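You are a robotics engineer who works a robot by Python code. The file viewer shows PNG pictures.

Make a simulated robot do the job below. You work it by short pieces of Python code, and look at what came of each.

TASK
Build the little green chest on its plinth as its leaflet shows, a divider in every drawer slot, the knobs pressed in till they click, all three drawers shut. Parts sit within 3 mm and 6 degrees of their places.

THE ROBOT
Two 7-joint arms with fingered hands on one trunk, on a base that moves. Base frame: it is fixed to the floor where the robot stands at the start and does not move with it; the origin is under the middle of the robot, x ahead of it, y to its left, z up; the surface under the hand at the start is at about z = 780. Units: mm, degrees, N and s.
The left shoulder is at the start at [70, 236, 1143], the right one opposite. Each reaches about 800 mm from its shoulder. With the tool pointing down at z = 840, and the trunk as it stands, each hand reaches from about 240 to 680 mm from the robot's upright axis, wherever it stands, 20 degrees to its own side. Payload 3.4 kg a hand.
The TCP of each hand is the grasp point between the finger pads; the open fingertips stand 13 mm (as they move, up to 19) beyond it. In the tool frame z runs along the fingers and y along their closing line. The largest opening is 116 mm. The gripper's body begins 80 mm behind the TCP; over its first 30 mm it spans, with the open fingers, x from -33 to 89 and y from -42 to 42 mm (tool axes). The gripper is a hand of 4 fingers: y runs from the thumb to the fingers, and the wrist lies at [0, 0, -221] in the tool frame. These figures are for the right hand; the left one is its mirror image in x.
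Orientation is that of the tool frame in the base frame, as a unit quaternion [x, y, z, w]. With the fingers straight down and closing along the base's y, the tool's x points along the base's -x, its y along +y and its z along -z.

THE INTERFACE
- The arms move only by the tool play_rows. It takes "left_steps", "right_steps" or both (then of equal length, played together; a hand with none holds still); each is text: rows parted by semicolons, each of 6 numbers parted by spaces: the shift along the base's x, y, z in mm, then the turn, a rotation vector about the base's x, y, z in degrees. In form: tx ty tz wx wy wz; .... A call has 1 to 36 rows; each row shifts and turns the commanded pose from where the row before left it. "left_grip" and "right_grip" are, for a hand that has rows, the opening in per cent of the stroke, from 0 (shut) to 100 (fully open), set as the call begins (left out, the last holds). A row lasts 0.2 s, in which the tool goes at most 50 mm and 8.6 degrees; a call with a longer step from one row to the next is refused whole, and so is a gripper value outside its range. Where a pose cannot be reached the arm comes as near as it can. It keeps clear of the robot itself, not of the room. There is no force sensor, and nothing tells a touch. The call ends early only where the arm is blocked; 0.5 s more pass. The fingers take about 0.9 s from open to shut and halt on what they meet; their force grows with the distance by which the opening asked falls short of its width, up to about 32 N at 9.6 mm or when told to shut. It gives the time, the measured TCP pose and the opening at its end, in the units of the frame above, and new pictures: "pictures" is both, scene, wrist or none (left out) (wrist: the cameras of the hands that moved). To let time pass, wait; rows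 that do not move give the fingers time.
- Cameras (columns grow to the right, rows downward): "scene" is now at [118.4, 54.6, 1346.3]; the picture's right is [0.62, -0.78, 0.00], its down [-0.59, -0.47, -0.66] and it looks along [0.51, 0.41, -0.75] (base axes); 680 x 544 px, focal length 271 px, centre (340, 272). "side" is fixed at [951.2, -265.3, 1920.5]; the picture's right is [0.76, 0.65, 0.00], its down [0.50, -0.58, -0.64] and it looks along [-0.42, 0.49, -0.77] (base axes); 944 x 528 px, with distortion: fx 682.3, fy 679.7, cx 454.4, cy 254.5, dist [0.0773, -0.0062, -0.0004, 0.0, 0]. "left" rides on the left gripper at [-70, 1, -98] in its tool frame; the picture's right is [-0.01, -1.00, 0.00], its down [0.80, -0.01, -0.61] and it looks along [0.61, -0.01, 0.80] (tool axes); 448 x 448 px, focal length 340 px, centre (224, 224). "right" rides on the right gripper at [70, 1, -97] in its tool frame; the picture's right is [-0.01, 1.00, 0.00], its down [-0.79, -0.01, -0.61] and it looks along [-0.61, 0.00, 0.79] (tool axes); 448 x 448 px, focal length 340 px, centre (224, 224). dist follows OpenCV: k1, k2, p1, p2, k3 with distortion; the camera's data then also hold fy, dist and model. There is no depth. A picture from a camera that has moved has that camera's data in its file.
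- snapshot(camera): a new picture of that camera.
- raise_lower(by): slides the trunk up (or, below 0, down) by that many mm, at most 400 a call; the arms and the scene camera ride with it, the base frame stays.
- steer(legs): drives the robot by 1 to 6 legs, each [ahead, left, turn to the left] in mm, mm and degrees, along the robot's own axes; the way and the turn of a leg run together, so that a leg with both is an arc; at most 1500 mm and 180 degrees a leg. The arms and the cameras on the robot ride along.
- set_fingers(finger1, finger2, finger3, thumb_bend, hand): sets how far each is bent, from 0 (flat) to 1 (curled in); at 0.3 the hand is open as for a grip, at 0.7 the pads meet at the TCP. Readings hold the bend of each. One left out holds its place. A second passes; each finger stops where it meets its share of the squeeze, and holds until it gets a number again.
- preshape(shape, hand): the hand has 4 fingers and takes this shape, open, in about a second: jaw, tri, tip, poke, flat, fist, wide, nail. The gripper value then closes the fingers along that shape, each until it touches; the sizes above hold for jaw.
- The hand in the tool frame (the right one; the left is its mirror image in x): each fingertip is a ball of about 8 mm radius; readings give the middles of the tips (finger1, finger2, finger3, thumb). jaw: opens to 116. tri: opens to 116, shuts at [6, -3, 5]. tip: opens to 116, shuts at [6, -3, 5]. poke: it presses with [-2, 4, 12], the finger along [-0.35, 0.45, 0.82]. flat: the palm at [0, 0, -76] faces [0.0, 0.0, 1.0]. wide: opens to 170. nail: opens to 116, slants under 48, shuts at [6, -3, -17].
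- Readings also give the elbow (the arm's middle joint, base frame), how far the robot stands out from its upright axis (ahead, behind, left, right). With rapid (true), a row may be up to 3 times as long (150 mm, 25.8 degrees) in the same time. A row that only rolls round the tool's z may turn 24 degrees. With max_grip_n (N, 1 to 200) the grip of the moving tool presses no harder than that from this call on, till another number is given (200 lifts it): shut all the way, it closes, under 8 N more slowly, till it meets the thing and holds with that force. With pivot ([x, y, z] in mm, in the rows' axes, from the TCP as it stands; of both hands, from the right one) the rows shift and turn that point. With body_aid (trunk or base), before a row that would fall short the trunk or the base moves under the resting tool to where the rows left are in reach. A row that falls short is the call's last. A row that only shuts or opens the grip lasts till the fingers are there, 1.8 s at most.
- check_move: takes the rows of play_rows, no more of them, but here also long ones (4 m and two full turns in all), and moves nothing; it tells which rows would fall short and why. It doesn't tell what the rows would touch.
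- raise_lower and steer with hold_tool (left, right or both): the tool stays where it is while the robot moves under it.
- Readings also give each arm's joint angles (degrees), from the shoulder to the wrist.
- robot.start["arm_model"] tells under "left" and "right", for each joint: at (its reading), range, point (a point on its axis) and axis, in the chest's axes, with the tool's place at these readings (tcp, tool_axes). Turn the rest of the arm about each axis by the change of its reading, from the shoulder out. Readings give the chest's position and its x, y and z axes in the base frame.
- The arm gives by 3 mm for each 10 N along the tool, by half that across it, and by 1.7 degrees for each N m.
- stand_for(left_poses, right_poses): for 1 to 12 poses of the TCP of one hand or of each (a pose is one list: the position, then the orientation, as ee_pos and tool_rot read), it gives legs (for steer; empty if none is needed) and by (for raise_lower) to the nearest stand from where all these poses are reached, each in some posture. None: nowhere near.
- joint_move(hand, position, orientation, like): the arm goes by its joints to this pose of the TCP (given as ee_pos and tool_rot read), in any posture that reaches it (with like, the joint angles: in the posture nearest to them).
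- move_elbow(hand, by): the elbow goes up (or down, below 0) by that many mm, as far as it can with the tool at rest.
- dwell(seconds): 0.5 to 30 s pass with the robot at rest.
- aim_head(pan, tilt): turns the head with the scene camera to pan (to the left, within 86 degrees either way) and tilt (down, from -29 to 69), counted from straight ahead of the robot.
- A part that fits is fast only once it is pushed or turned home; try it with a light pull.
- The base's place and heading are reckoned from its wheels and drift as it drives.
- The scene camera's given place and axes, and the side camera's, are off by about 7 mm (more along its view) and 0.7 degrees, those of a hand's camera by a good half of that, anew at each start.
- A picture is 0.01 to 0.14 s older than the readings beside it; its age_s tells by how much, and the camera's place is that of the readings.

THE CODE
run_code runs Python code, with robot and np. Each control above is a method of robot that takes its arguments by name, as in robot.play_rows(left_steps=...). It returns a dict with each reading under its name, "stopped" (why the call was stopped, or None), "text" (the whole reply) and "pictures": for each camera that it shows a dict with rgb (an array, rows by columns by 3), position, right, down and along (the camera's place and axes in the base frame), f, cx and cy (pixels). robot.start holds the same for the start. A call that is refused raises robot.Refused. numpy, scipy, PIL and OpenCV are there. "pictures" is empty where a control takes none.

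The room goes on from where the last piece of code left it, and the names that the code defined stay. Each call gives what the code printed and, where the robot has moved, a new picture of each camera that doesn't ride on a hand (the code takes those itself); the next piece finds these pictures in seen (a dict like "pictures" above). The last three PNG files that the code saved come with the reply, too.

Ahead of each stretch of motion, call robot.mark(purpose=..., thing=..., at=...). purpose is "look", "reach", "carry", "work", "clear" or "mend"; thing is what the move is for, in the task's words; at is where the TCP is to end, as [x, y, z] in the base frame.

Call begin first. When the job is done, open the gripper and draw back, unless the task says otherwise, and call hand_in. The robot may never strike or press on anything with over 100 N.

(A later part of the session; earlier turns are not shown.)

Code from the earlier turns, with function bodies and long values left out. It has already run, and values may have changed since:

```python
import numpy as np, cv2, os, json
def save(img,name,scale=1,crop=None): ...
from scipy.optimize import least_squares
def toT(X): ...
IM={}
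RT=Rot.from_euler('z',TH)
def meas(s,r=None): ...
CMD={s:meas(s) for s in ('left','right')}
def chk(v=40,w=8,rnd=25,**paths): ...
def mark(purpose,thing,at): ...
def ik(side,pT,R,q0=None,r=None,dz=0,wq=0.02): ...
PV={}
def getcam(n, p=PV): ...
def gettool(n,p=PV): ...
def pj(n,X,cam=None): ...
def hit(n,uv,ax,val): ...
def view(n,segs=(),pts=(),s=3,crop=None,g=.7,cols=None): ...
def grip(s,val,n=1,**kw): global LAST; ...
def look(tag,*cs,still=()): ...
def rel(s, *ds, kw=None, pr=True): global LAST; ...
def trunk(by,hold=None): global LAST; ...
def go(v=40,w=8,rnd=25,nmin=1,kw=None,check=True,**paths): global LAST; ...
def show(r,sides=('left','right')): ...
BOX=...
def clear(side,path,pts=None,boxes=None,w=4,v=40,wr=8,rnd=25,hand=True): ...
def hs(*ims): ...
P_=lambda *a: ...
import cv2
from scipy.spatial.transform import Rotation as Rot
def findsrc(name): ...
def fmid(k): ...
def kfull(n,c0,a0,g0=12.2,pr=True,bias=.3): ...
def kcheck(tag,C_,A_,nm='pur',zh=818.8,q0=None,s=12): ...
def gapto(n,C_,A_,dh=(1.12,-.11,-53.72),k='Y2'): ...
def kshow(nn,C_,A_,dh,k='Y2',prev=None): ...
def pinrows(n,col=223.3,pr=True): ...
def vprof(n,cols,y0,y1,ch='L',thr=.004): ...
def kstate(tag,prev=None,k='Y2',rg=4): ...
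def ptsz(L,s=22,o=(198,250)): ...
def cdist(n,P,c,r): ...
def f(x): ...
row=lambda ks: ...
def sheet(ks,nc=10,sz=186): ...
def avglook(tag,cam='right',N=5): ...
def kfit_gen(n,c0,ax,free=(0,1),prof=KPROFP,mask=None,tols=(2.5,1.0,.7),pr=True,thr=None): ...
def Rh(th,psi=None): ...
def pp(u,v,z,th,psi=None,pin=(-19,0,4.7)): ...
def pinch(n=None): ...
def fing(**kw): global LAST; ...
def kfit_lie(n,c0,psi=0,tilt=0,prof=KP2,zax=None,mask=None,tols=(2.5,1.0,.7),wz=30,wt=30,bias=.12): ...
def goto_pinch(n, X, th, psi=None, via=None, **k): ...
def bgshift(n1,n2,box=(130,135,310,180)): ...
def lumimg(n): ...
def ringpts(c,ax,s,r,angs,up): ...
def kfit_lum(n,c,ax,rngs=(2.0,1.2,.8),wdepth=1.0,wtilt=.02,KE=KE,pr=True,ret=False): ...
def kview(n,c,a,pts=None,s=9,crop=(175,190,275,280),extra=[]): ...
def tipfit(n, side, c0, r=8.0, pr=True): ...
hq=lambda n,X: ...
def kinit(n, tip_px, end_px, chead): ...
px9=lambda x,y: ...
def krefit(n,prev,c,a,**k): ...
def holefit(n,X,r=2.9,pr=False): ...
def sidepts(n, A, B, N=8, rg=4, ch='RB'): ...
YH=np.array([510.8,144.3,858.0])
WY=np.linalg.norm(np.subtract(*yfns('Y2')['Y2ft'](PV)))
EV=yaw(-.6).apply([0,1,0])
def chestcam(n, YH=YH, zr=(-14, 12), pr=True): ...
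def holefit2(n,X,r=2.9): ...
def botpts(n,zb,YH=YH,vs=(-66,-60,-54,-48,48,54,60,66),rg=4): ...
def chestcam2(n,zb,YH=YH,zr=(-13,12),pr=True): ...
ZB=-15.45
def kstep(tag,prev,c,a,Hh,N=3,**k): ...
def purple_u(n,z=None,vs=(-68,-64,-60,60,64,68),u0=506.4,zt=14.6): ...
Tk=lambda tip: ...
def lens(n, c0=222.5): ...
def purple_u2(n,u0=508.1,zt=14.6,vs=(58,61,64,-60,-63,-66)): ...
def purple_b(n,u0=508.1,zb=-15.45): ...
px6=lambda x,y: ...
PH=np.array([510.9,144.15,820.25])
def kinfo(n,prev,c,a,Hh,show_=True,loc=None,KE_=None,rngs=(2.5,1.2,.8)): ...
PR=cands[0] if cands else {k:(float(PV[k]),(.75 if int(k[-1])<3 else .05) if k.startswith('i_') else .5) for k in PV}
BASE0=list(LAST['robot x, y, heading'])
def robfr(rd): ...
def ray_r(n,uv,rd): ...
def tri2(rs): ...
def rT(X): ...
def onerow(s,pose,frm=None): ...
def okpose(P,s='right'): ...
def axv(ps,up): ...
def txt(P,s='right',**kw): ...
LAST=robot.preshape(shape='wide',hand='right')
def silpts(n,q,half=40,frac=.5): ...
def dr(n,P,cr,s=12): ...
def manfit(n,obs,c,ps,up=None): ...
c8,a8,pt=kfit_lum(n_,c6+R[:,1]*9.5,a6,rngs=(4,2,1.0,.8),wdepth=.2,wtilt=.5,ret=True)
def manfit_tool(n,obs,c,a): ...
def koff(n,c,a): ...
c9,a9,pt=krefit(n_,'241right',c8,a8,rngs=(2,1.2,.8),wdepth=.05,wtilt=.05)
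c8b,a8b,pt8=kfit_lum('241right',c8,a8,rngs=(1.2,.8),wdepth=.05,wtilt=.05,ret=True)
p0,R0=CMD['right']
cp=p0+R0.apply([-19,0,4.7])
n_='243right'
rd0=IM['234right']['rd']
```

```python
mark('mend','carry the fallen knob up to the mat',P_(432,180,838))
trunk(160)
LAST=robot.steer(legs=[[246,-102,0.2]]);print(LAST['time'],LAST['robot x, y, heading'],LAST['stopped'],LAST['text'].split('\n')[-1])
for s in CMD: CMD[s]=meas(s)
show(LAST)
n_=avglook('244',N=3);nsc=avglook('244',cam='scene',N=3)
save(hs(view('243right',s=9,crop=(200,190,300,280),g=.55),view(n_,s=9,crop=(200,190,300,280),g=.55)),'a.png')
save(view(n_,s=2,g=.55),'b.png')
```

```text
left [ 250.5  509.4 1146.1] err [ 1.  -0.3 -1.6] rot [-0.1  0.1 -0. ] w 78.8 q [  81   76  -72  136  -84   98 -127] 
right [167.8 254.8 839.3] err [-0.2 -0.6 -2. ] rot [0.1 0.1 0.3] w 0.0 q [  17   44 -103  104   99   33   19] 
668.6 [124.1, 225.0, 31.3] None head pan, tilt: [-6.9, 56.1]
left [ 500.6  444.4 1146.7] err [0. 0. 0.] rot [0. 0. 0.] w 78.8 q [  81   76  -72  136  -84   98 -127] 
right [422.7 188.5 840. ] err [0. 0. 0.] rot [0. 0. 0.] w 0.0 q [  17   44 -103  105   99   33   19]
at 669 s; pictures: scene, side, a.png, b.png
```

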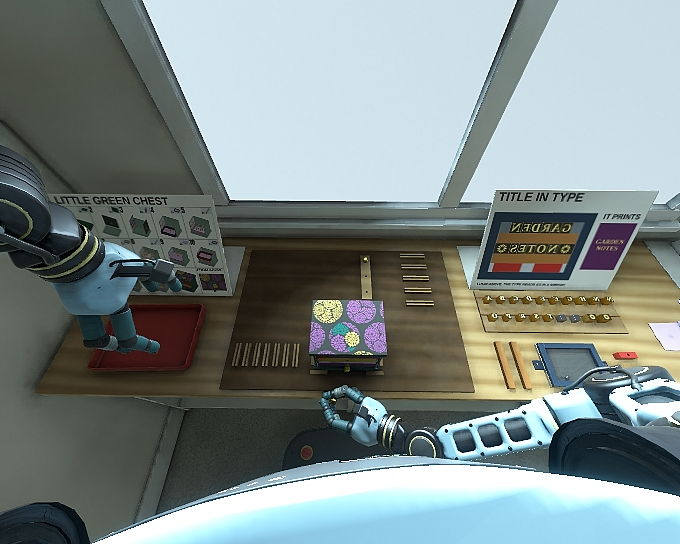

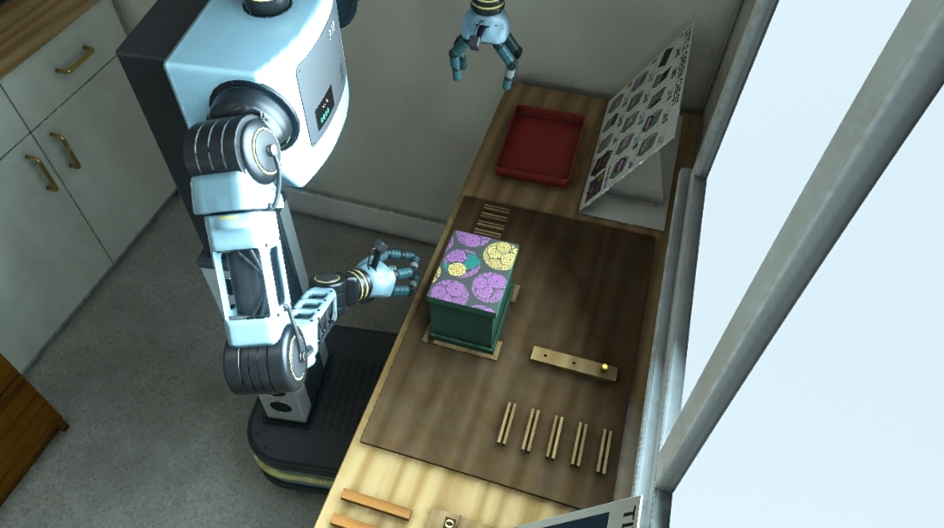

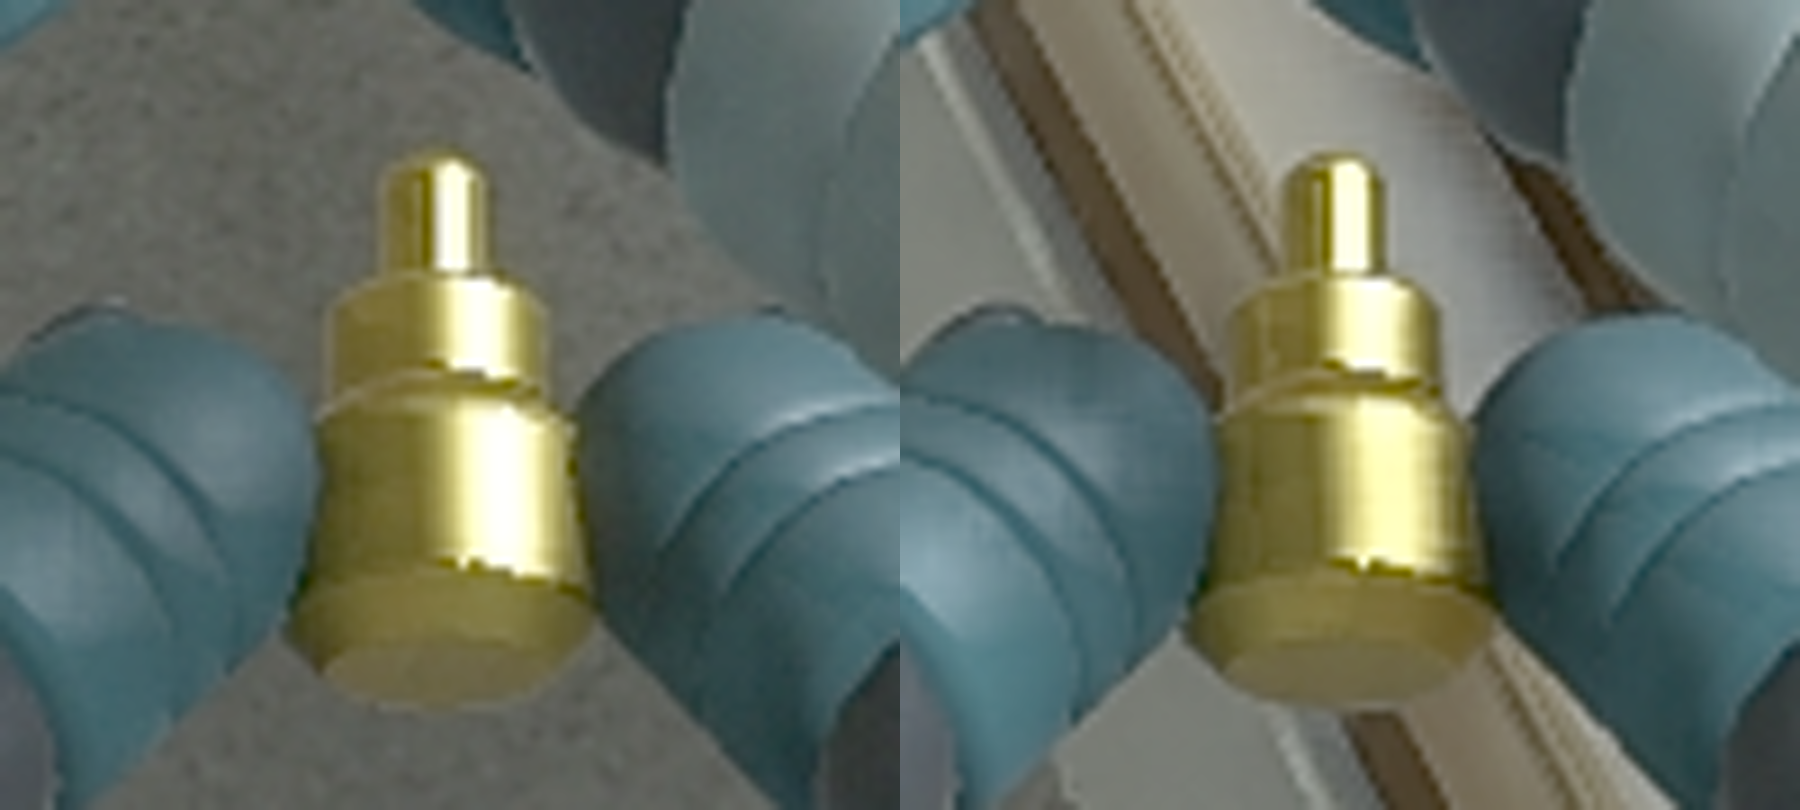

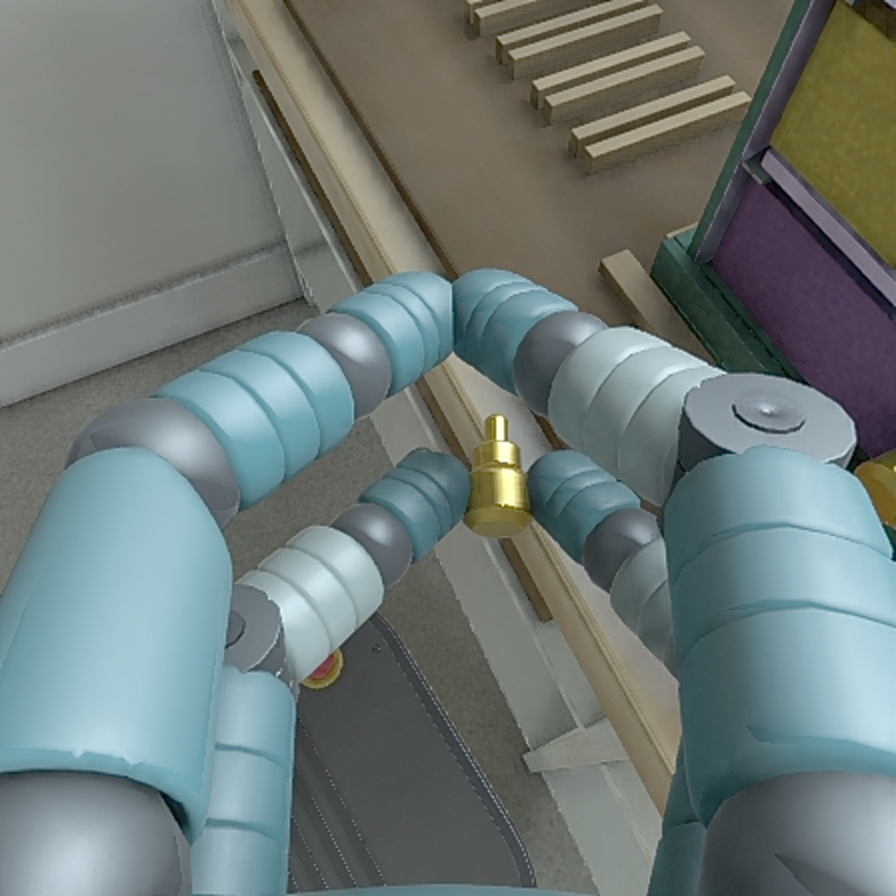

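```python
def topview(n,z,u0,u1,v0,v1,res=1.):
    U,V=np.meshgrid(np.arange(u1,u0,-res),np.arange(v1,v0,-res),indexing='ij');q=pj(n,np.stack([U,V,np.full_like(U,z)],-1)).astype(np.float32)
    return cv2.remap(IM[n]['rgb'],q[...,0],q[...,1],cv2.INTER_CUBIC)
def planeshift(na,nb,z,box,res=1.,mode=cv2.MOTION_TRANSLATION):
    A_,B_=[cv2.GaussianBlur(np.log(topview(n,z,*box,res).astype(np.float32).mean(2)+10),(0,0),1.5/res) for n in (na,nb)]
    W=np.eye(2,3,dtype=np.float32);s0=cv2.phaseCorrelate(A_-A_.mean(),B_-B_.mean())[0];W[:,2]=s0
    cc,W=cv2.findTransformECC(A_,B_,W,mode,(3,100,1e-6));c0=np.array([A_.shape[1]/2,A_.shape[0]/2,1]);d=W@c0-c0[:2]
    return np.round([-d[1]*res,-d[0]*res,cc],2)
for nm,z,box in (('lid',930.3,(508.,628.,66.,224.)),('racksL',797,(495.,600.,285.,450.)),('racksR',798,(670.,890.,-110.,0.)),('holder',797,(740.,880.,50.,115.)),('type',790,(620.,760.,-600.,-260.))):
    print(nm,planeshift('234scene','244scene',z,box))
save(np.vstack([hs(*[topview(n,z,430.,900.,-250.,500.) for n in ('234scene','244scene')]) for z in (796,930.3)]),'a.png')
```

```text
lid [1.88 4.68 0.97]
Traceback (most recent call last):
  File "code430", line 11, in <module>
    print(nm,planeshift('234scene','244scene',z,box))
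             ~~~~~~~~~~^^^^^^^^^^^^^^^^^^^^^^^^^^^^^
  File "code430", line 8, in planeshift
    cc,W=cv2.findTransformECC(A_,B_,W,mode,(3,100,1e-6));c0=np.array([A_.shape[1]/2,A_.shape[0]/2,1]);d=W@c0-c0[:2]
         ~~~~~~~~~~~~~~~~~~~~^^^^^^^^^^^^^^^^^^^^^^^^^^^
cv2.error: OpenCV(4.12.0) /io/opencv/modules/video/src/ecc.cpp:574: error: (-7:Iterations do not converge) NaN encountered. in function 'findTransformECC'
at 669 s; pictures: none, as the robot has not moved
```

```python
for nm,z,box in (('racksL',797,(495.,600.,270.,450.)),('racksR',798,(670.,890.,-110.,0.)),('holder',797,(790.,880.,50.,115.)),('type',790,(620.,760.,-600.,-260.)),('frame',785,(450.,600.,-550.,-230.))):
    try: print(nm,planeshift('234scene','244scene',z,box))
    except Exception as e: print(nm,'fail')
save(np.vstack([hs(*[topview(n,z,430.,900.,-250.,500.) for n in ('234scene','244scene')]) for z in (796,930.3)]),'a.png')
```

```text
racksL fail
racksR fail
holder [0.12 6.7  0.96]
type [5.59 8.9  0.84]
frame [6.68 4.49 0.47]
at 669 s; pictures: a.png
```

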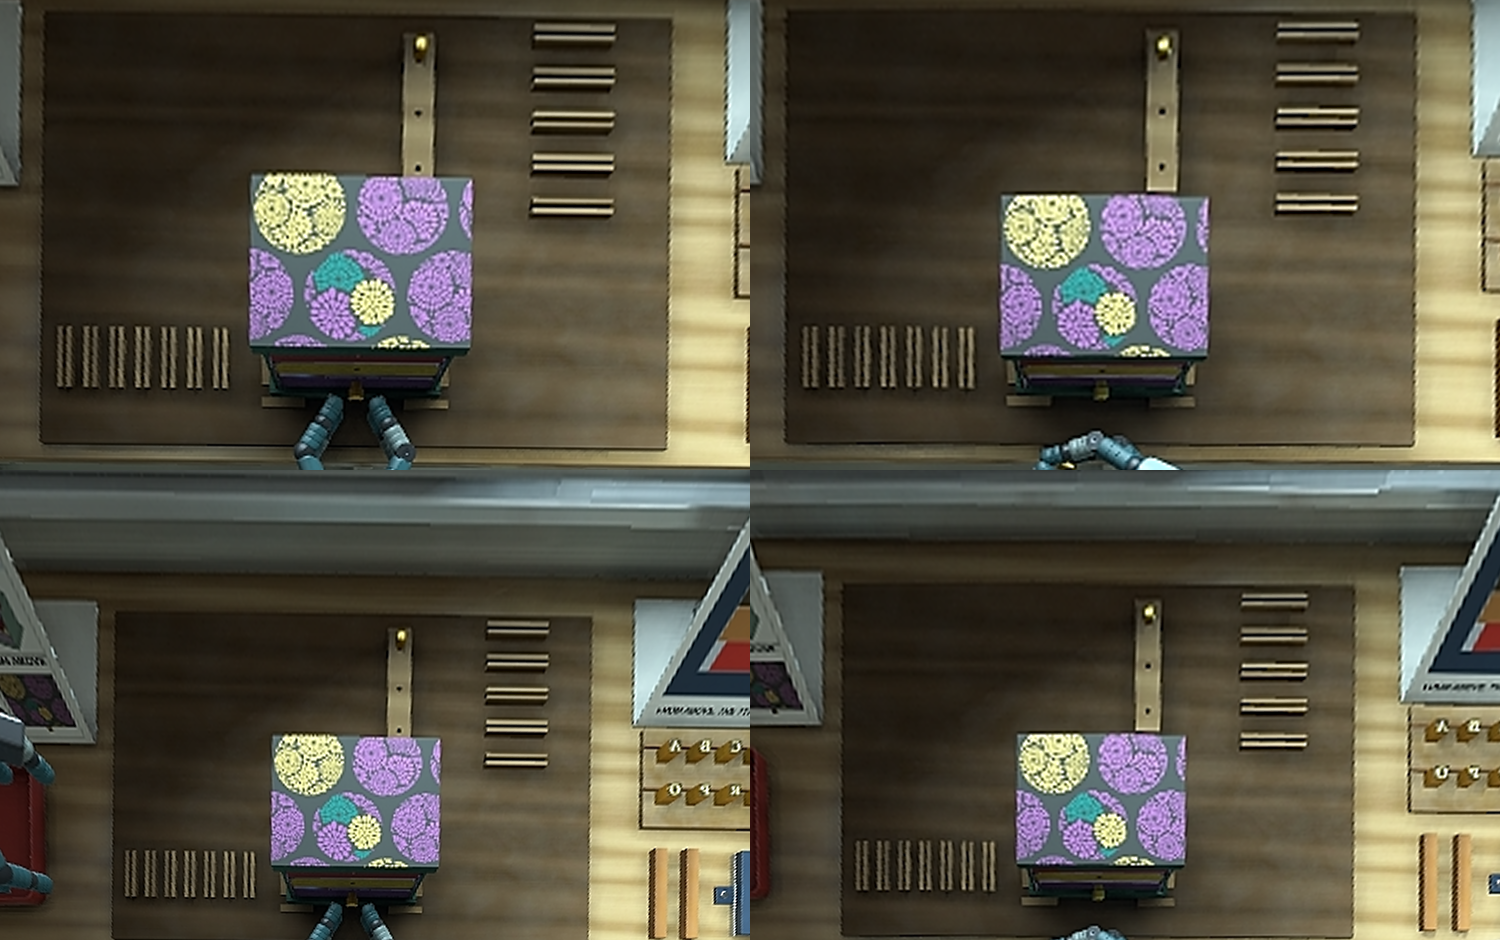

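```python
STAND=2
for k_,v_ in zip(('st2_0','st2_1','st2_2'),(-1.9,-4.7,-.43)): PV[k_]=v_;PR[k_]=(v_,1.)
for n_ in ('244right','244scene'): IM[n_]['stand']=2
def meas(s,r=None):
    r=r or LAST;p=toT(r[s+'_ee_pos']);R=RT.inv()*Rot.from_quat(r[s+'_tool_rot'])
    Q=Rot.from_euler('z',PV['st2_2'],degrees=True);c0=np.array([567,146,0.])
    return Q.apply(p-c0)+c0+[PV['st2_0'],PV['st2_1'],0],Q*R
for s in CMD: CMD[s]=meas(s)
print(CMD['right'][0],gettool('244right')[0],pinch('244right'))
p,R=gettool('242right');Ck,Ak=R.T@(c9-p),R.T@a9;p,R=gettool('244right');print('knob',p+R@Ck,R@Ak,Ck,Ak)
segs=[(YH+EV*WY/2+[0,0,-15.45],YH+EV*WY/2+[0,0,15]),(YH+EV*WY/2+[0,0,-15.45],YH+[0,0,-15.45]),((454,100,788.3),(454,400,788.3))]
save(view('244right',segs,pts=[PH+[-17,0,0]],s=2,g=.55),'a.png')
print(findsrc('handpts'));print(BOX.keys())
```

```text
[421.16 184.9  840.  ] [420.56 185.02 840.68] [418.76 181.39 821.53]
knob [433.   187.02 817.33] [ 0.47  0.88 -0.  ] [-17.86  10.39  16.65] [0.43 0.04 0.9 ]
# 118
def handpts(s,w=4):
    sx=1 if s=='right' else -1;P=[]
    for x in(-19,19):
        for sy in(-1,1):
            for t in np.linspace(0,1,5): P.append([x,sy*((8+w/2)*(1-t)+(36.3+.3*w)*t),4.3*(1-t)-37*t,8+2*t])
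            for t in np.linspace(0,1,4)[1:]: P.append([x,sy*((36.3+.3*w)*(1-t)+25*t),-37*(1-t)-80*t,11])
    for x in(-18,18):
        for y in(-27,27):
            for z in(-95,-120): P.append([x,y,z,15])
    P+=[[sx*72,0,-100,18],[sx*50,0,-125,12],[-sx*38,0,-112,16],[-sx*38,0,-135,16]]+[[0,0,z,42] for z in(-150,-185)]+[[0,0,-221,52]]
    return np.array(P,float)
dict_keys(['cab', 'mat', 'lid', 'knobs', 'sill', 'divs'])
at 669 s; pictures: a.png
```

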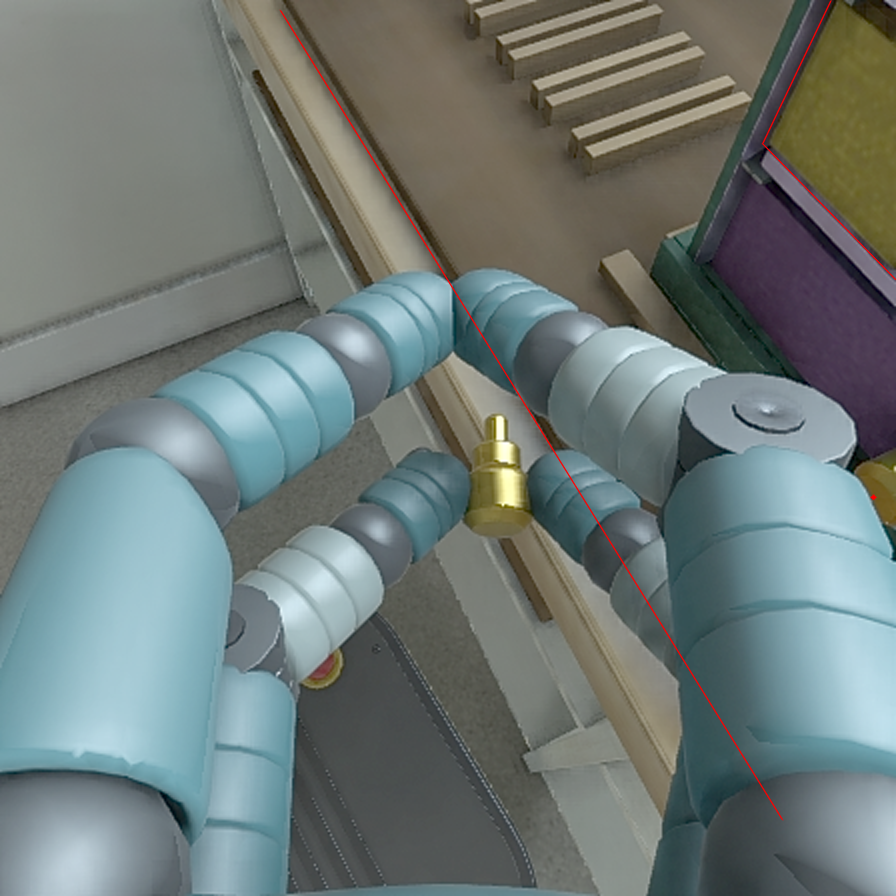

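```python
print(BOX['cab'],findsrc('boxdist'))
def bx(u0,u1,v0,v1,z0,z1): return (np.array([u0,v0,z0],float),np.array([u1,v1,z1],float))
BX2=dict(chest=bx(505,632,62,227,788,914),plinth=bx(501,633,58,231,788,806),lid=bx(503,633,60,229.5,914,930.3),pknob=bx(494,511,137,151,813,827),stopR=bx(485,497,50,102,788,797),stopL=bx(485,497,188,240,788,797),mat=bx(454,895,-177,465,700,788.3),table=bx(440,900,-600,800,740,785))
pth=[pp(447,177,813,26,62),pp(461,167,807,26,40),pp(467,159,804,26,18),pp(468,155,803,26,1.8)]
p,R=CMD['right']
clear('right',pth,pts=np.array([Ck+7.9*Ak,Ck-11*Ak+[-6.3,0,3]]),boxes=BX2,w=12,v=8,wr=3.2,rnd=12)
chk(right=pth,v=8,w=3.2,rnd=12)
```

```text
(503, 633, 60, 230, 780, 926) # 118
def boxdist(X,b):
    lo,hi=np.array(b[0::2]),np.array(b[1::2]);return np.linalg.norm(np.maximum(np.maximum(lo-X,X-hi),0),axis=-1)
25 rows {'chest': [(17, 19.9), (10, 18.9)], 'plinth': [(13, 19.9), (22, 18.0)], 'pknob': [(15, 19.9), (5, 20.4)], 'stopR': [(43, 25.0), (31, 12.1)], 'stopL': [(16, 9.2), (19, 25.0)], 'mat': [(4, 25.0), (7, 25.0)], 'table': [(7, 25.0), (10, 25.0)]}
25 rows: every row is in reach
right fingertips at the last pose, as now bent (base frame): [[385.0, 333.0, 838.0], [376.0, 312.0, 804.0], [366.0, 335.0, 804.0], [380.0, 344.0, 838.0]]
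at 669 s; pictures: scene, side
```

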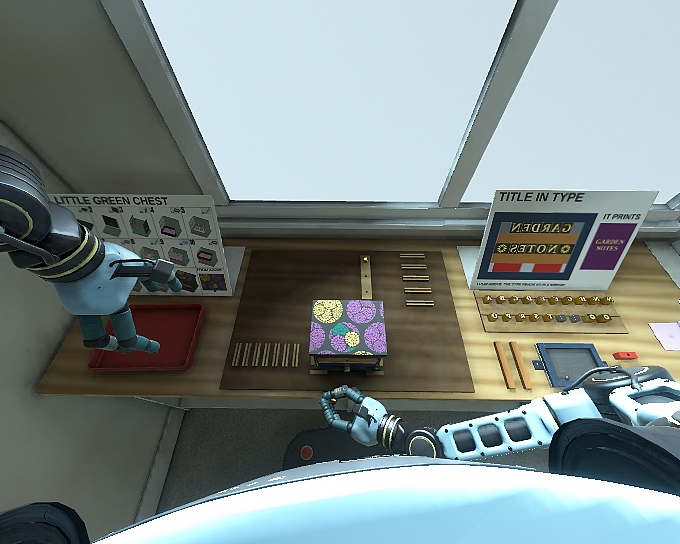

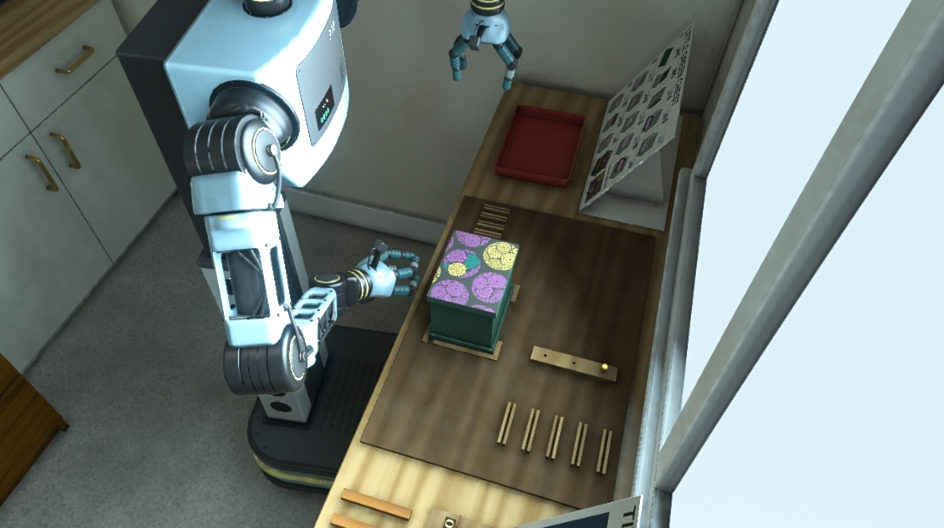

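```python
mark('mend','lay the fallen knob on the mat to grip it squarely',pth[-1][0])
go(right=pth,v=8,w=3.2,rnd=12)
n_=avglook('245',N=3);chestcam2(n_,ZB)
c9,a9,pt=krefit(n_,'244right',gettool('244right')[0]+gettool('244right')[1]@Ck,gettool('244right')[1]@Ak,rngs=(2,1.2,.8),wdepth=.3,wtilt=.05);koff(n_,c9,a9);print(pinch(n_),c9-11.3*a9,LAST['right_fingertips'])
save(np.vstack([hs(view('244right',s=9,crop=(200,190,300,280),g=.55),view(n_,s=2,g=.5)[:810,:896]),kview(n_,c9,a9,pt,crop=(200,190,300,280))[:,:1796]]),'a.png')
```

```text
right [471.8 156.8 821.1] err [-0.3  1.7 -1. ] rot [0.  0.2 0.1] w 0.0 q [ -4  16 -85  86 112  82  20] 
245right shift [ 6.26  4.22 -5.74] [7, 0] 6 rms 0.46
245right n 40 / 44 rms px 0.22 | tool: head(s=14) [-21.21   9.86   0.73] axis x,y deg [25.1  0.4] | world yaw 1.3 up -0.1 tip [491.99 151.47 796.88]
   pinch at s=9.5, knob axis below pinch by 0.29, y 10.0, angle to hand 26.0 / 0.4
[474.34 160.96 797.15] [472.8  151.04 796.9 ] [[18.6, 6.5, 4.6], [-18.7, 22.5, 4.1], [-18.9, -3.5, 3.8], [19.3, -5.4, 5.5]]
at 675 s; pictures: scene, side, a.png
```

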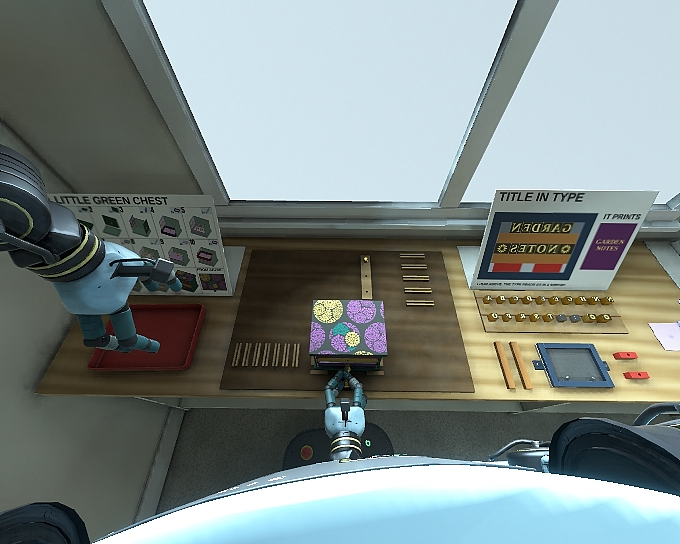

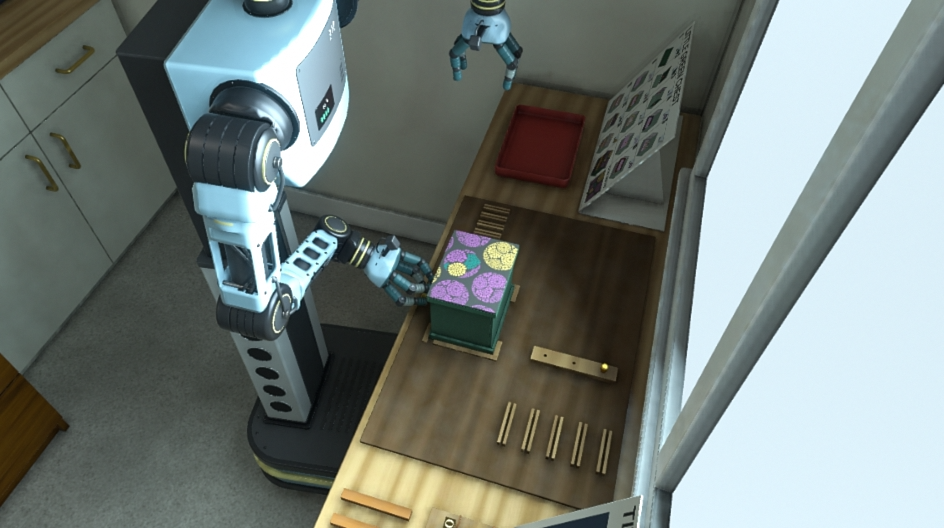

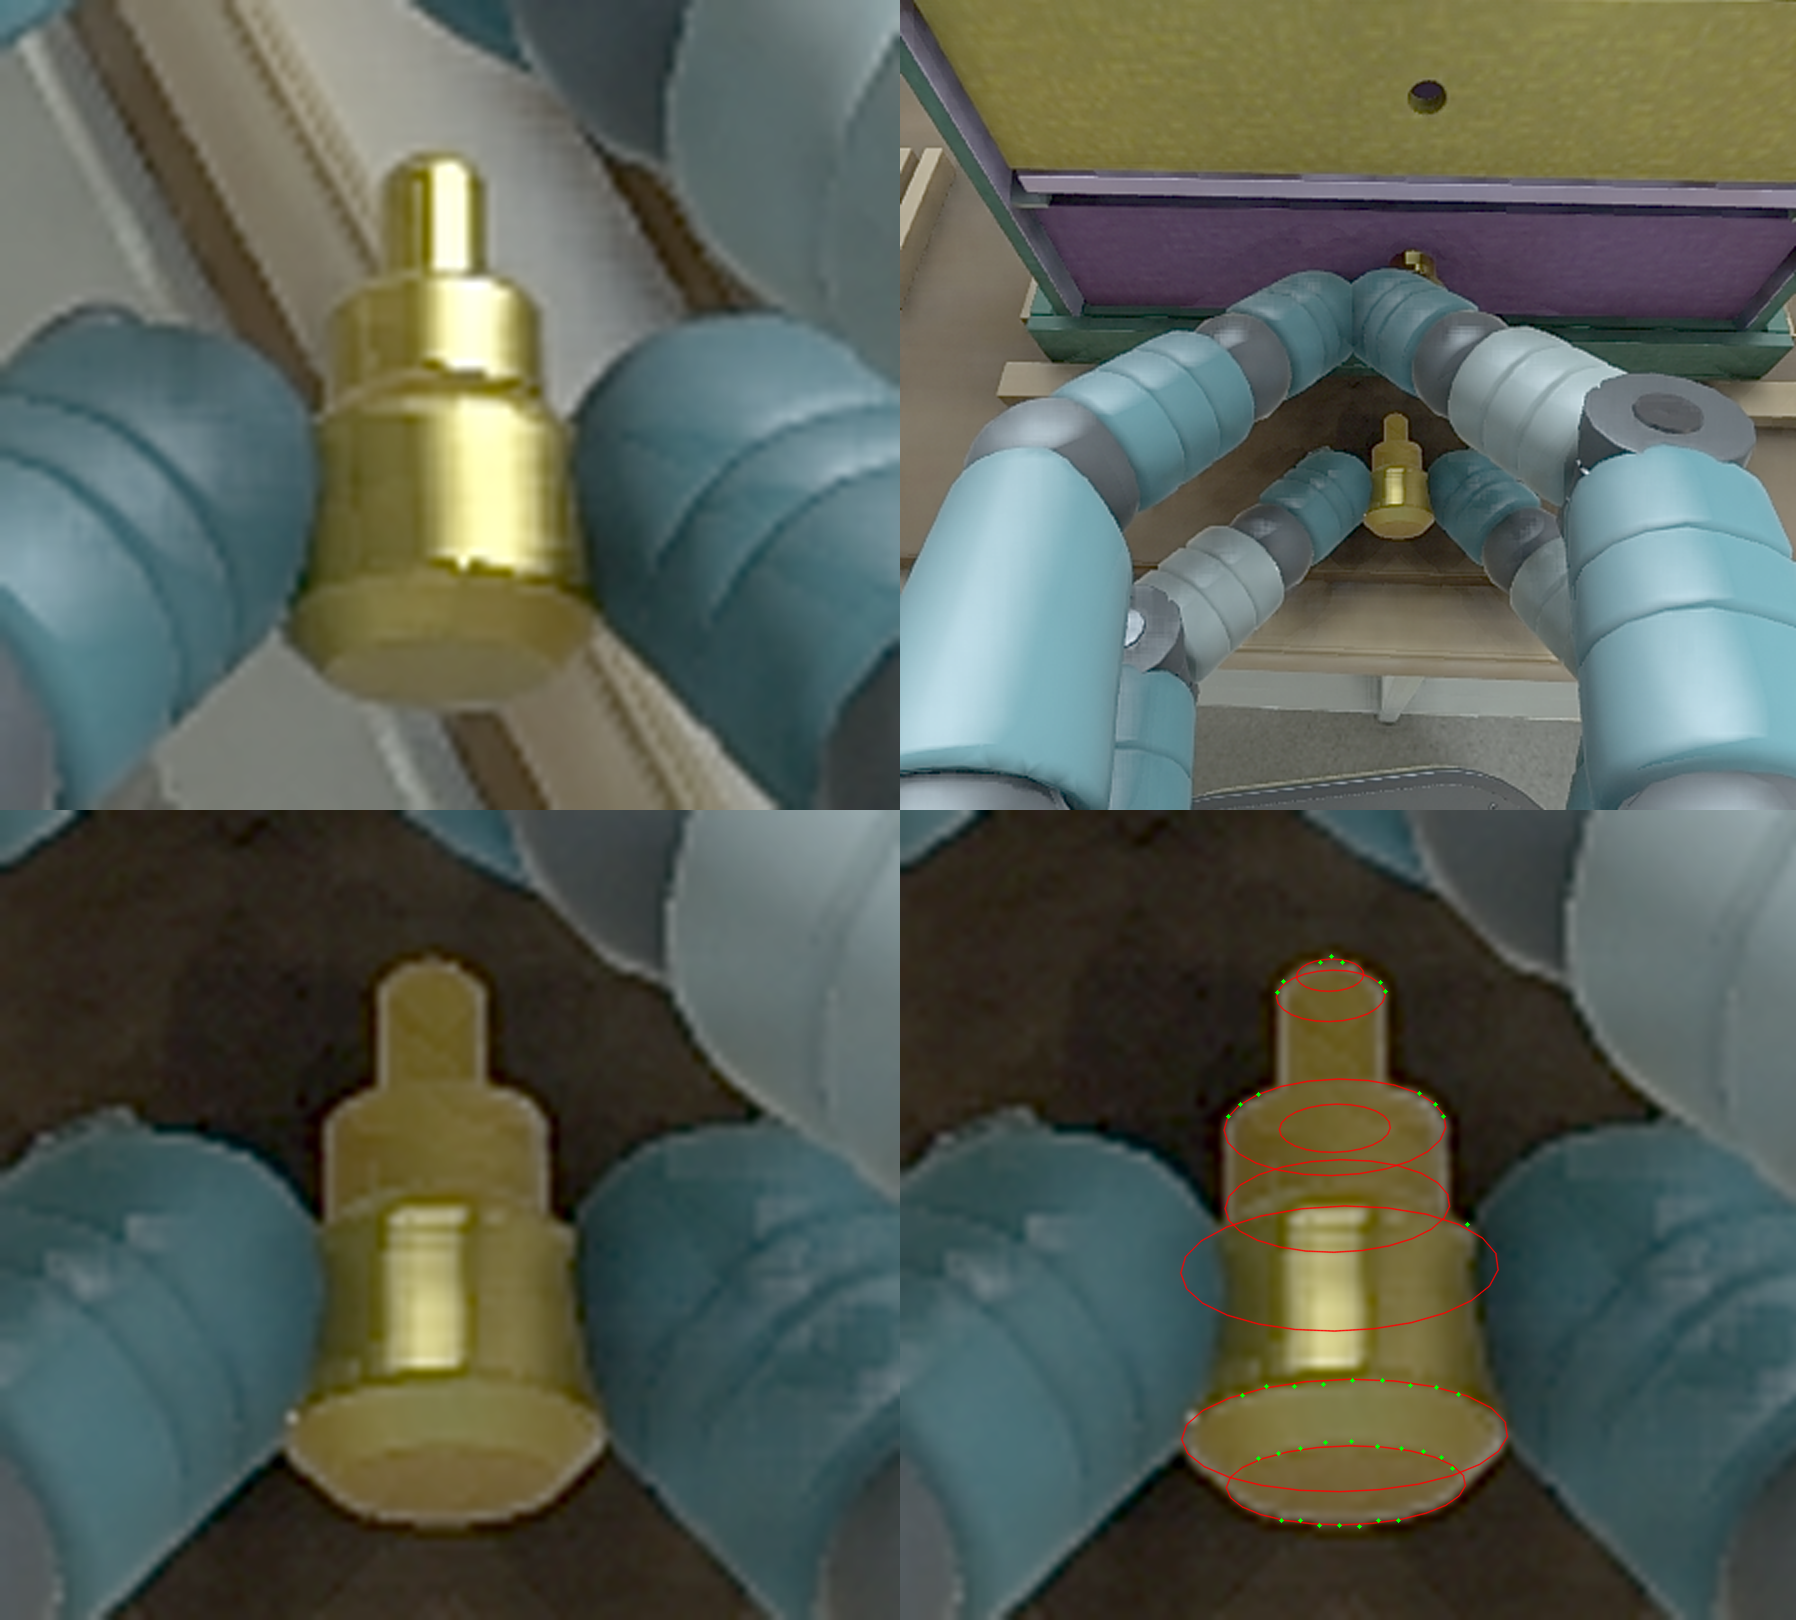

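```python
def frontloc(n,Hc=None,zb=None,zr=(-13,12),hole=True,pr=True,W=None,ch='RB',vs=(-66,-60,-54,-48,48,54,60,66),wp=.1):
    Hc=YH if Hc is None else Hc;zb=ZB if zb is None else zb;W=W or WY
    for i in range(6): PV[f'i_{n}_{i}']=0.
    for rg in (6,2.5):
        E=[sidepts(n,Hc+sg*EV*W/2+[0,0,zr[0]],Hc+sg*EV*W/2+[0,0,zr[1]],rg=rg,ch=ch) for sg in (1,-1)];B_=botpts(n,zb,Hc,vs=vs,rg=rg)
        L_=[(Hc+sg*EV*W/2+[0,0,-15],Hc+sg*EV*W/2+[0,0,12],P) for sg,P in zip((1,-1),E)]+[(Hc+EV*70+[0,0,zb],Hc-EV*70+[0,0,zb],B_)]
        hq=holefit2(n,Hc)[0] if hole else None;x0=np.array([PV[f'i_{n}_{i}'] for i in range(3)])
        def f(x):
            o,R=getcam(n);cam=(o+x,R);r_=list((x+x0)*wp)
            for A,B,P in L_:
                if len(P): A,B=pj(n,A,cam),pj(n,B,cam);t=(B-A)/np.linalg.norm(B-A);r_+=list((P-A)@[-t[1],t[0]])
            if hole: r_+=list(pj(n,Hc,cam)-hq)*4
            return np.array(r_)
        s_=least_squares(f,np.zeros(3),loss='soft_l1',f_scale=.3)
        for i in range(3): PV[f'i_{n}_{i}']+=s_.x[i]
    if pr: print(n,'shift',np.round([PV[f'i_{n}_{i}'] for i in range(3)],2),[len(e) for e in E],len(B_),'rms',np.sqrt(np.mean(s_.fun**2)).round(2),'hole res',(pj(n,Hc)-hq).round(2) if hole else '')
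p,R=gettool('245right');Ck,Ak=R.T@(c9-p),R.T@a9
frontloc('234right');frontloc('245right')
p,R=gettool('245right');print(pinch('245right'),p+R@(Ck-11.3*Ak))
print(hit('245right',(224,(655-0)/2),'z',788.3))
```

```text
234right shift [-0.63 -0.15 -0.3 ] [8, 8] 8 rms 0.25 hole res [ 0.06 -0.2 ]
245right shift [-1.24 -0.83  1.19] [8, 0] 7 rms 0.38 hole res [ 0.   -0.02]
[466.8  155.98 804.07] [465.25 146.05 803.83]
[438.39 155.16 788.3 ]
at 675 s; pictures: none, as the robot has not moved
```

```python
mark('mend','lay the fallen knob on the mat to grip it squarely',CMD['right'][0]+[2.5,0,-7.2])
r=rel('right',(.5,0,-1),(1,0,-2),(.7,0,-2),(.3,0,-1.4),(0,0,-.8))
n_=avglook('246',N=2);frontloc(n_);p,R=gettool(n_);print(pinch(n_),p+R@(Ck-11.3*Ak),LAST['right_fingertips'])
c9,a9,pt=kfit_lum(n_,p+R@Ck,R@Ak,rngs=(2,1.2,.8),wdepth=.3,wtilt=.05,ret=True)
save(hs(view('245right',s=9,crop=(200,190,300,280),g=.55),view(n_,s=9,crop=(200,190,300,280),g=.55)),'a.png')
```

```text
right [474.  155.1 816.7] err [-0.6 -0.   1.8] rot [0.1 0.1 0. ] w 0.0 q [ -4  16 -84  84 112  81  21] 
246right shift [-0.55  0.66 -0.87] [5, 0] 6 rms 0.49 hole res [-0.03 -0.98]
[469.24 155.57 796.67] [467.71 145.64 796.42] [[18.6, 6.5, 4.6], [-18.7, 22.5, 4.1], [-18.9, -3.5, 3.8], [19.3, -5.4, 5.5]]
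246right n 41 / 44 rms px 0.19 | tool: head(s=14) [-21.53   9.89   1.11] axis x,y deg [25.6  0.4] | world yaw 1.4 up 0.5 tip [487.11 146.1  796.14]
at 676 s; pictures: scene, side, a.png
```

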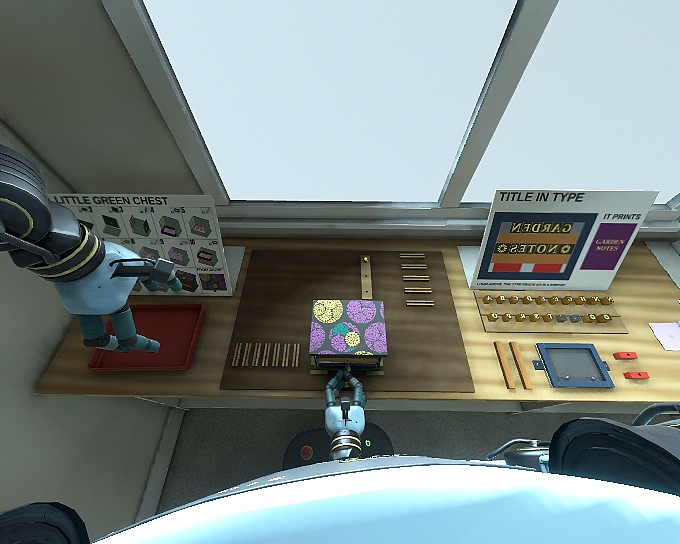

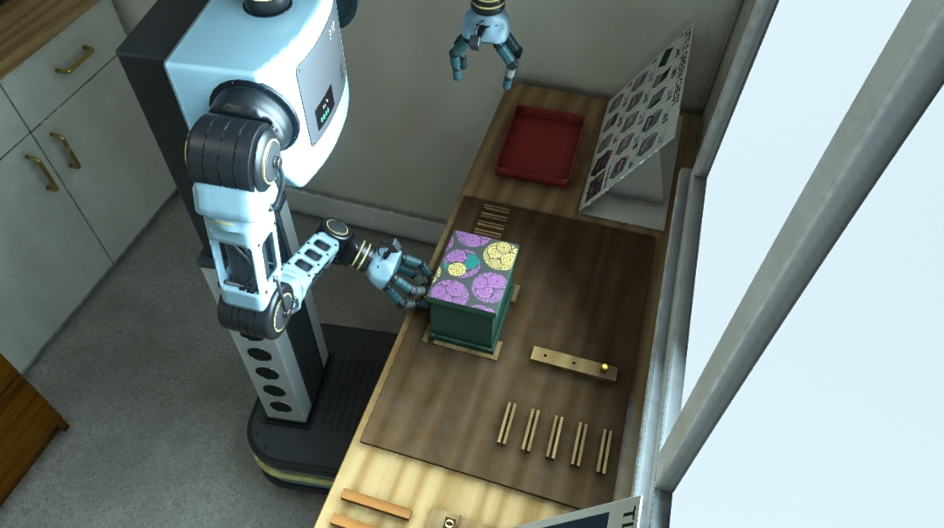

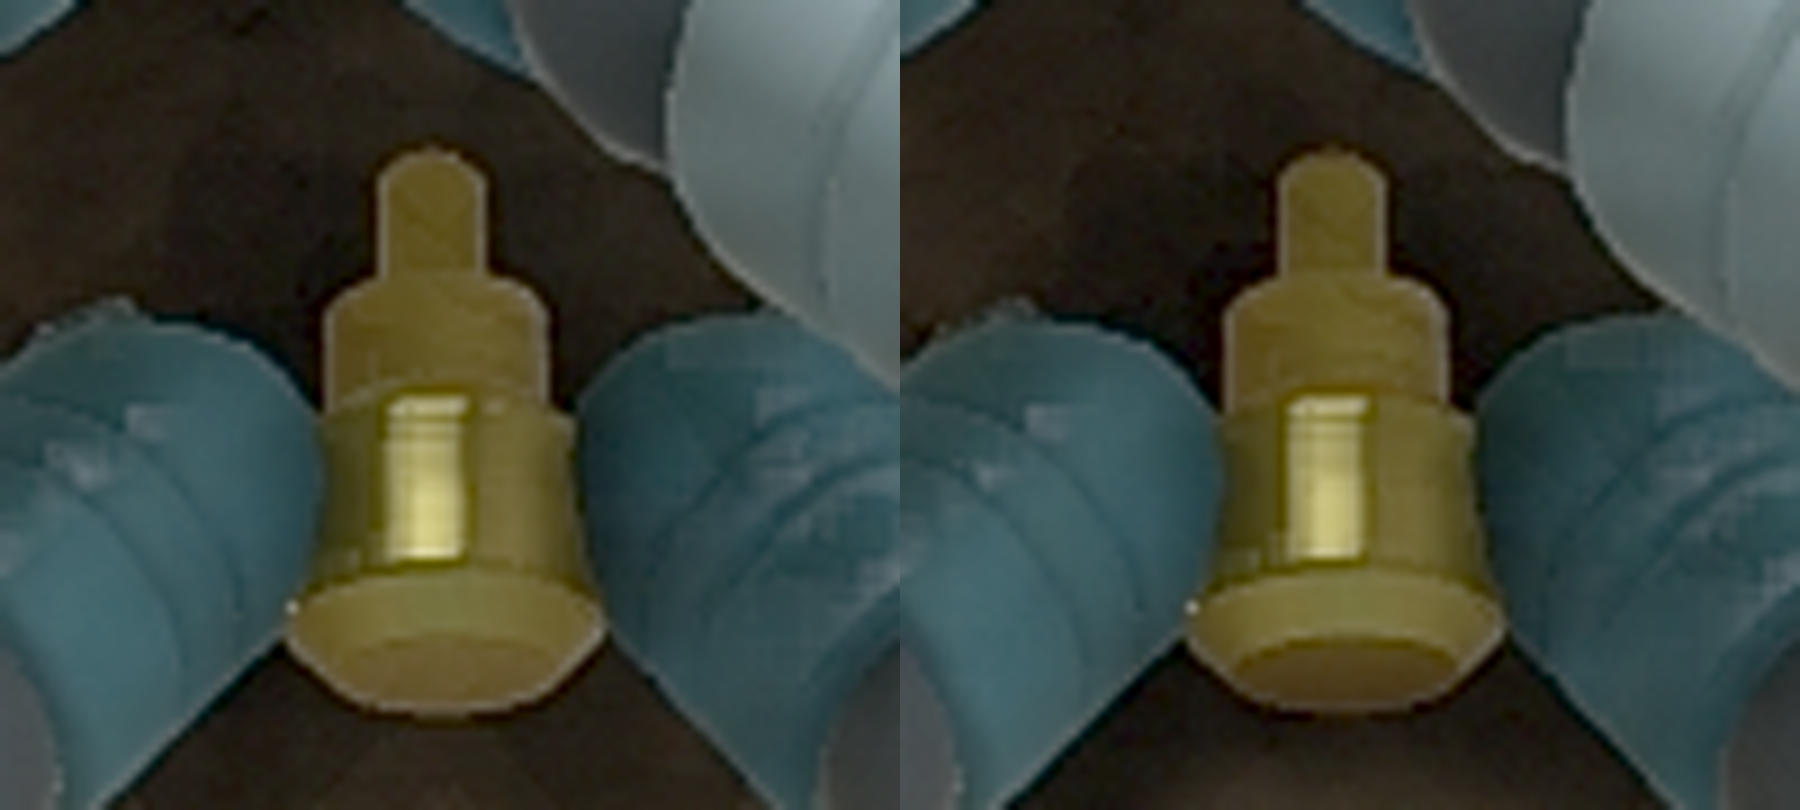

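```python
r=grip('right',24,n=1)
n_=avglook('247',N=2);frontloc(n_)
c9,a9,pt=kfit_lum(n_,c9+[0,0,-.7],a9,rngs=(3,1.5,.8),wdepth=.1,wtilt=.05,ret=True);print(c9-11.3*a9,pinch(n_))
save(np.vstack([hs(view('246right',s=9,crop=(200,190,300,280),g=.55),view(n_,s=2,g=.5)[:810,:896]),kview(n_,c9,a9,pt,crop=(200,190,300,280))[:,:1796]]),'a.png')
```

```text
right [474.  155.  816.5] err [-0.6 -0.1  1.6] rot [0.  0.2 0.1] w 40.0 q [ -4  16 -84  84 112  81  21] 
[[19.7, 29.1, 4.1], [-19.2, 29.1, 4.8], [-18.5, -30.2, 4.4], [19.6, -27.6, 5.1]]
247right shift [-0.71  0.7  -0.73] [5, 0] 6 rms 0.39 hole res [-0.05 -0.61]
247right n 23 / 44 rms px 0.24 | tool: head(s=14) [-19.14   8.06  -2.37] axis x,y deg [27.1  4.6] | world yaw -2.8 up 2.2 tip [484.71 146.21 800.41]
[465.55 147.14 799.67] [469.01 155.53 796.6 ]
at 677 s; pictures: scene, side, a.png
```

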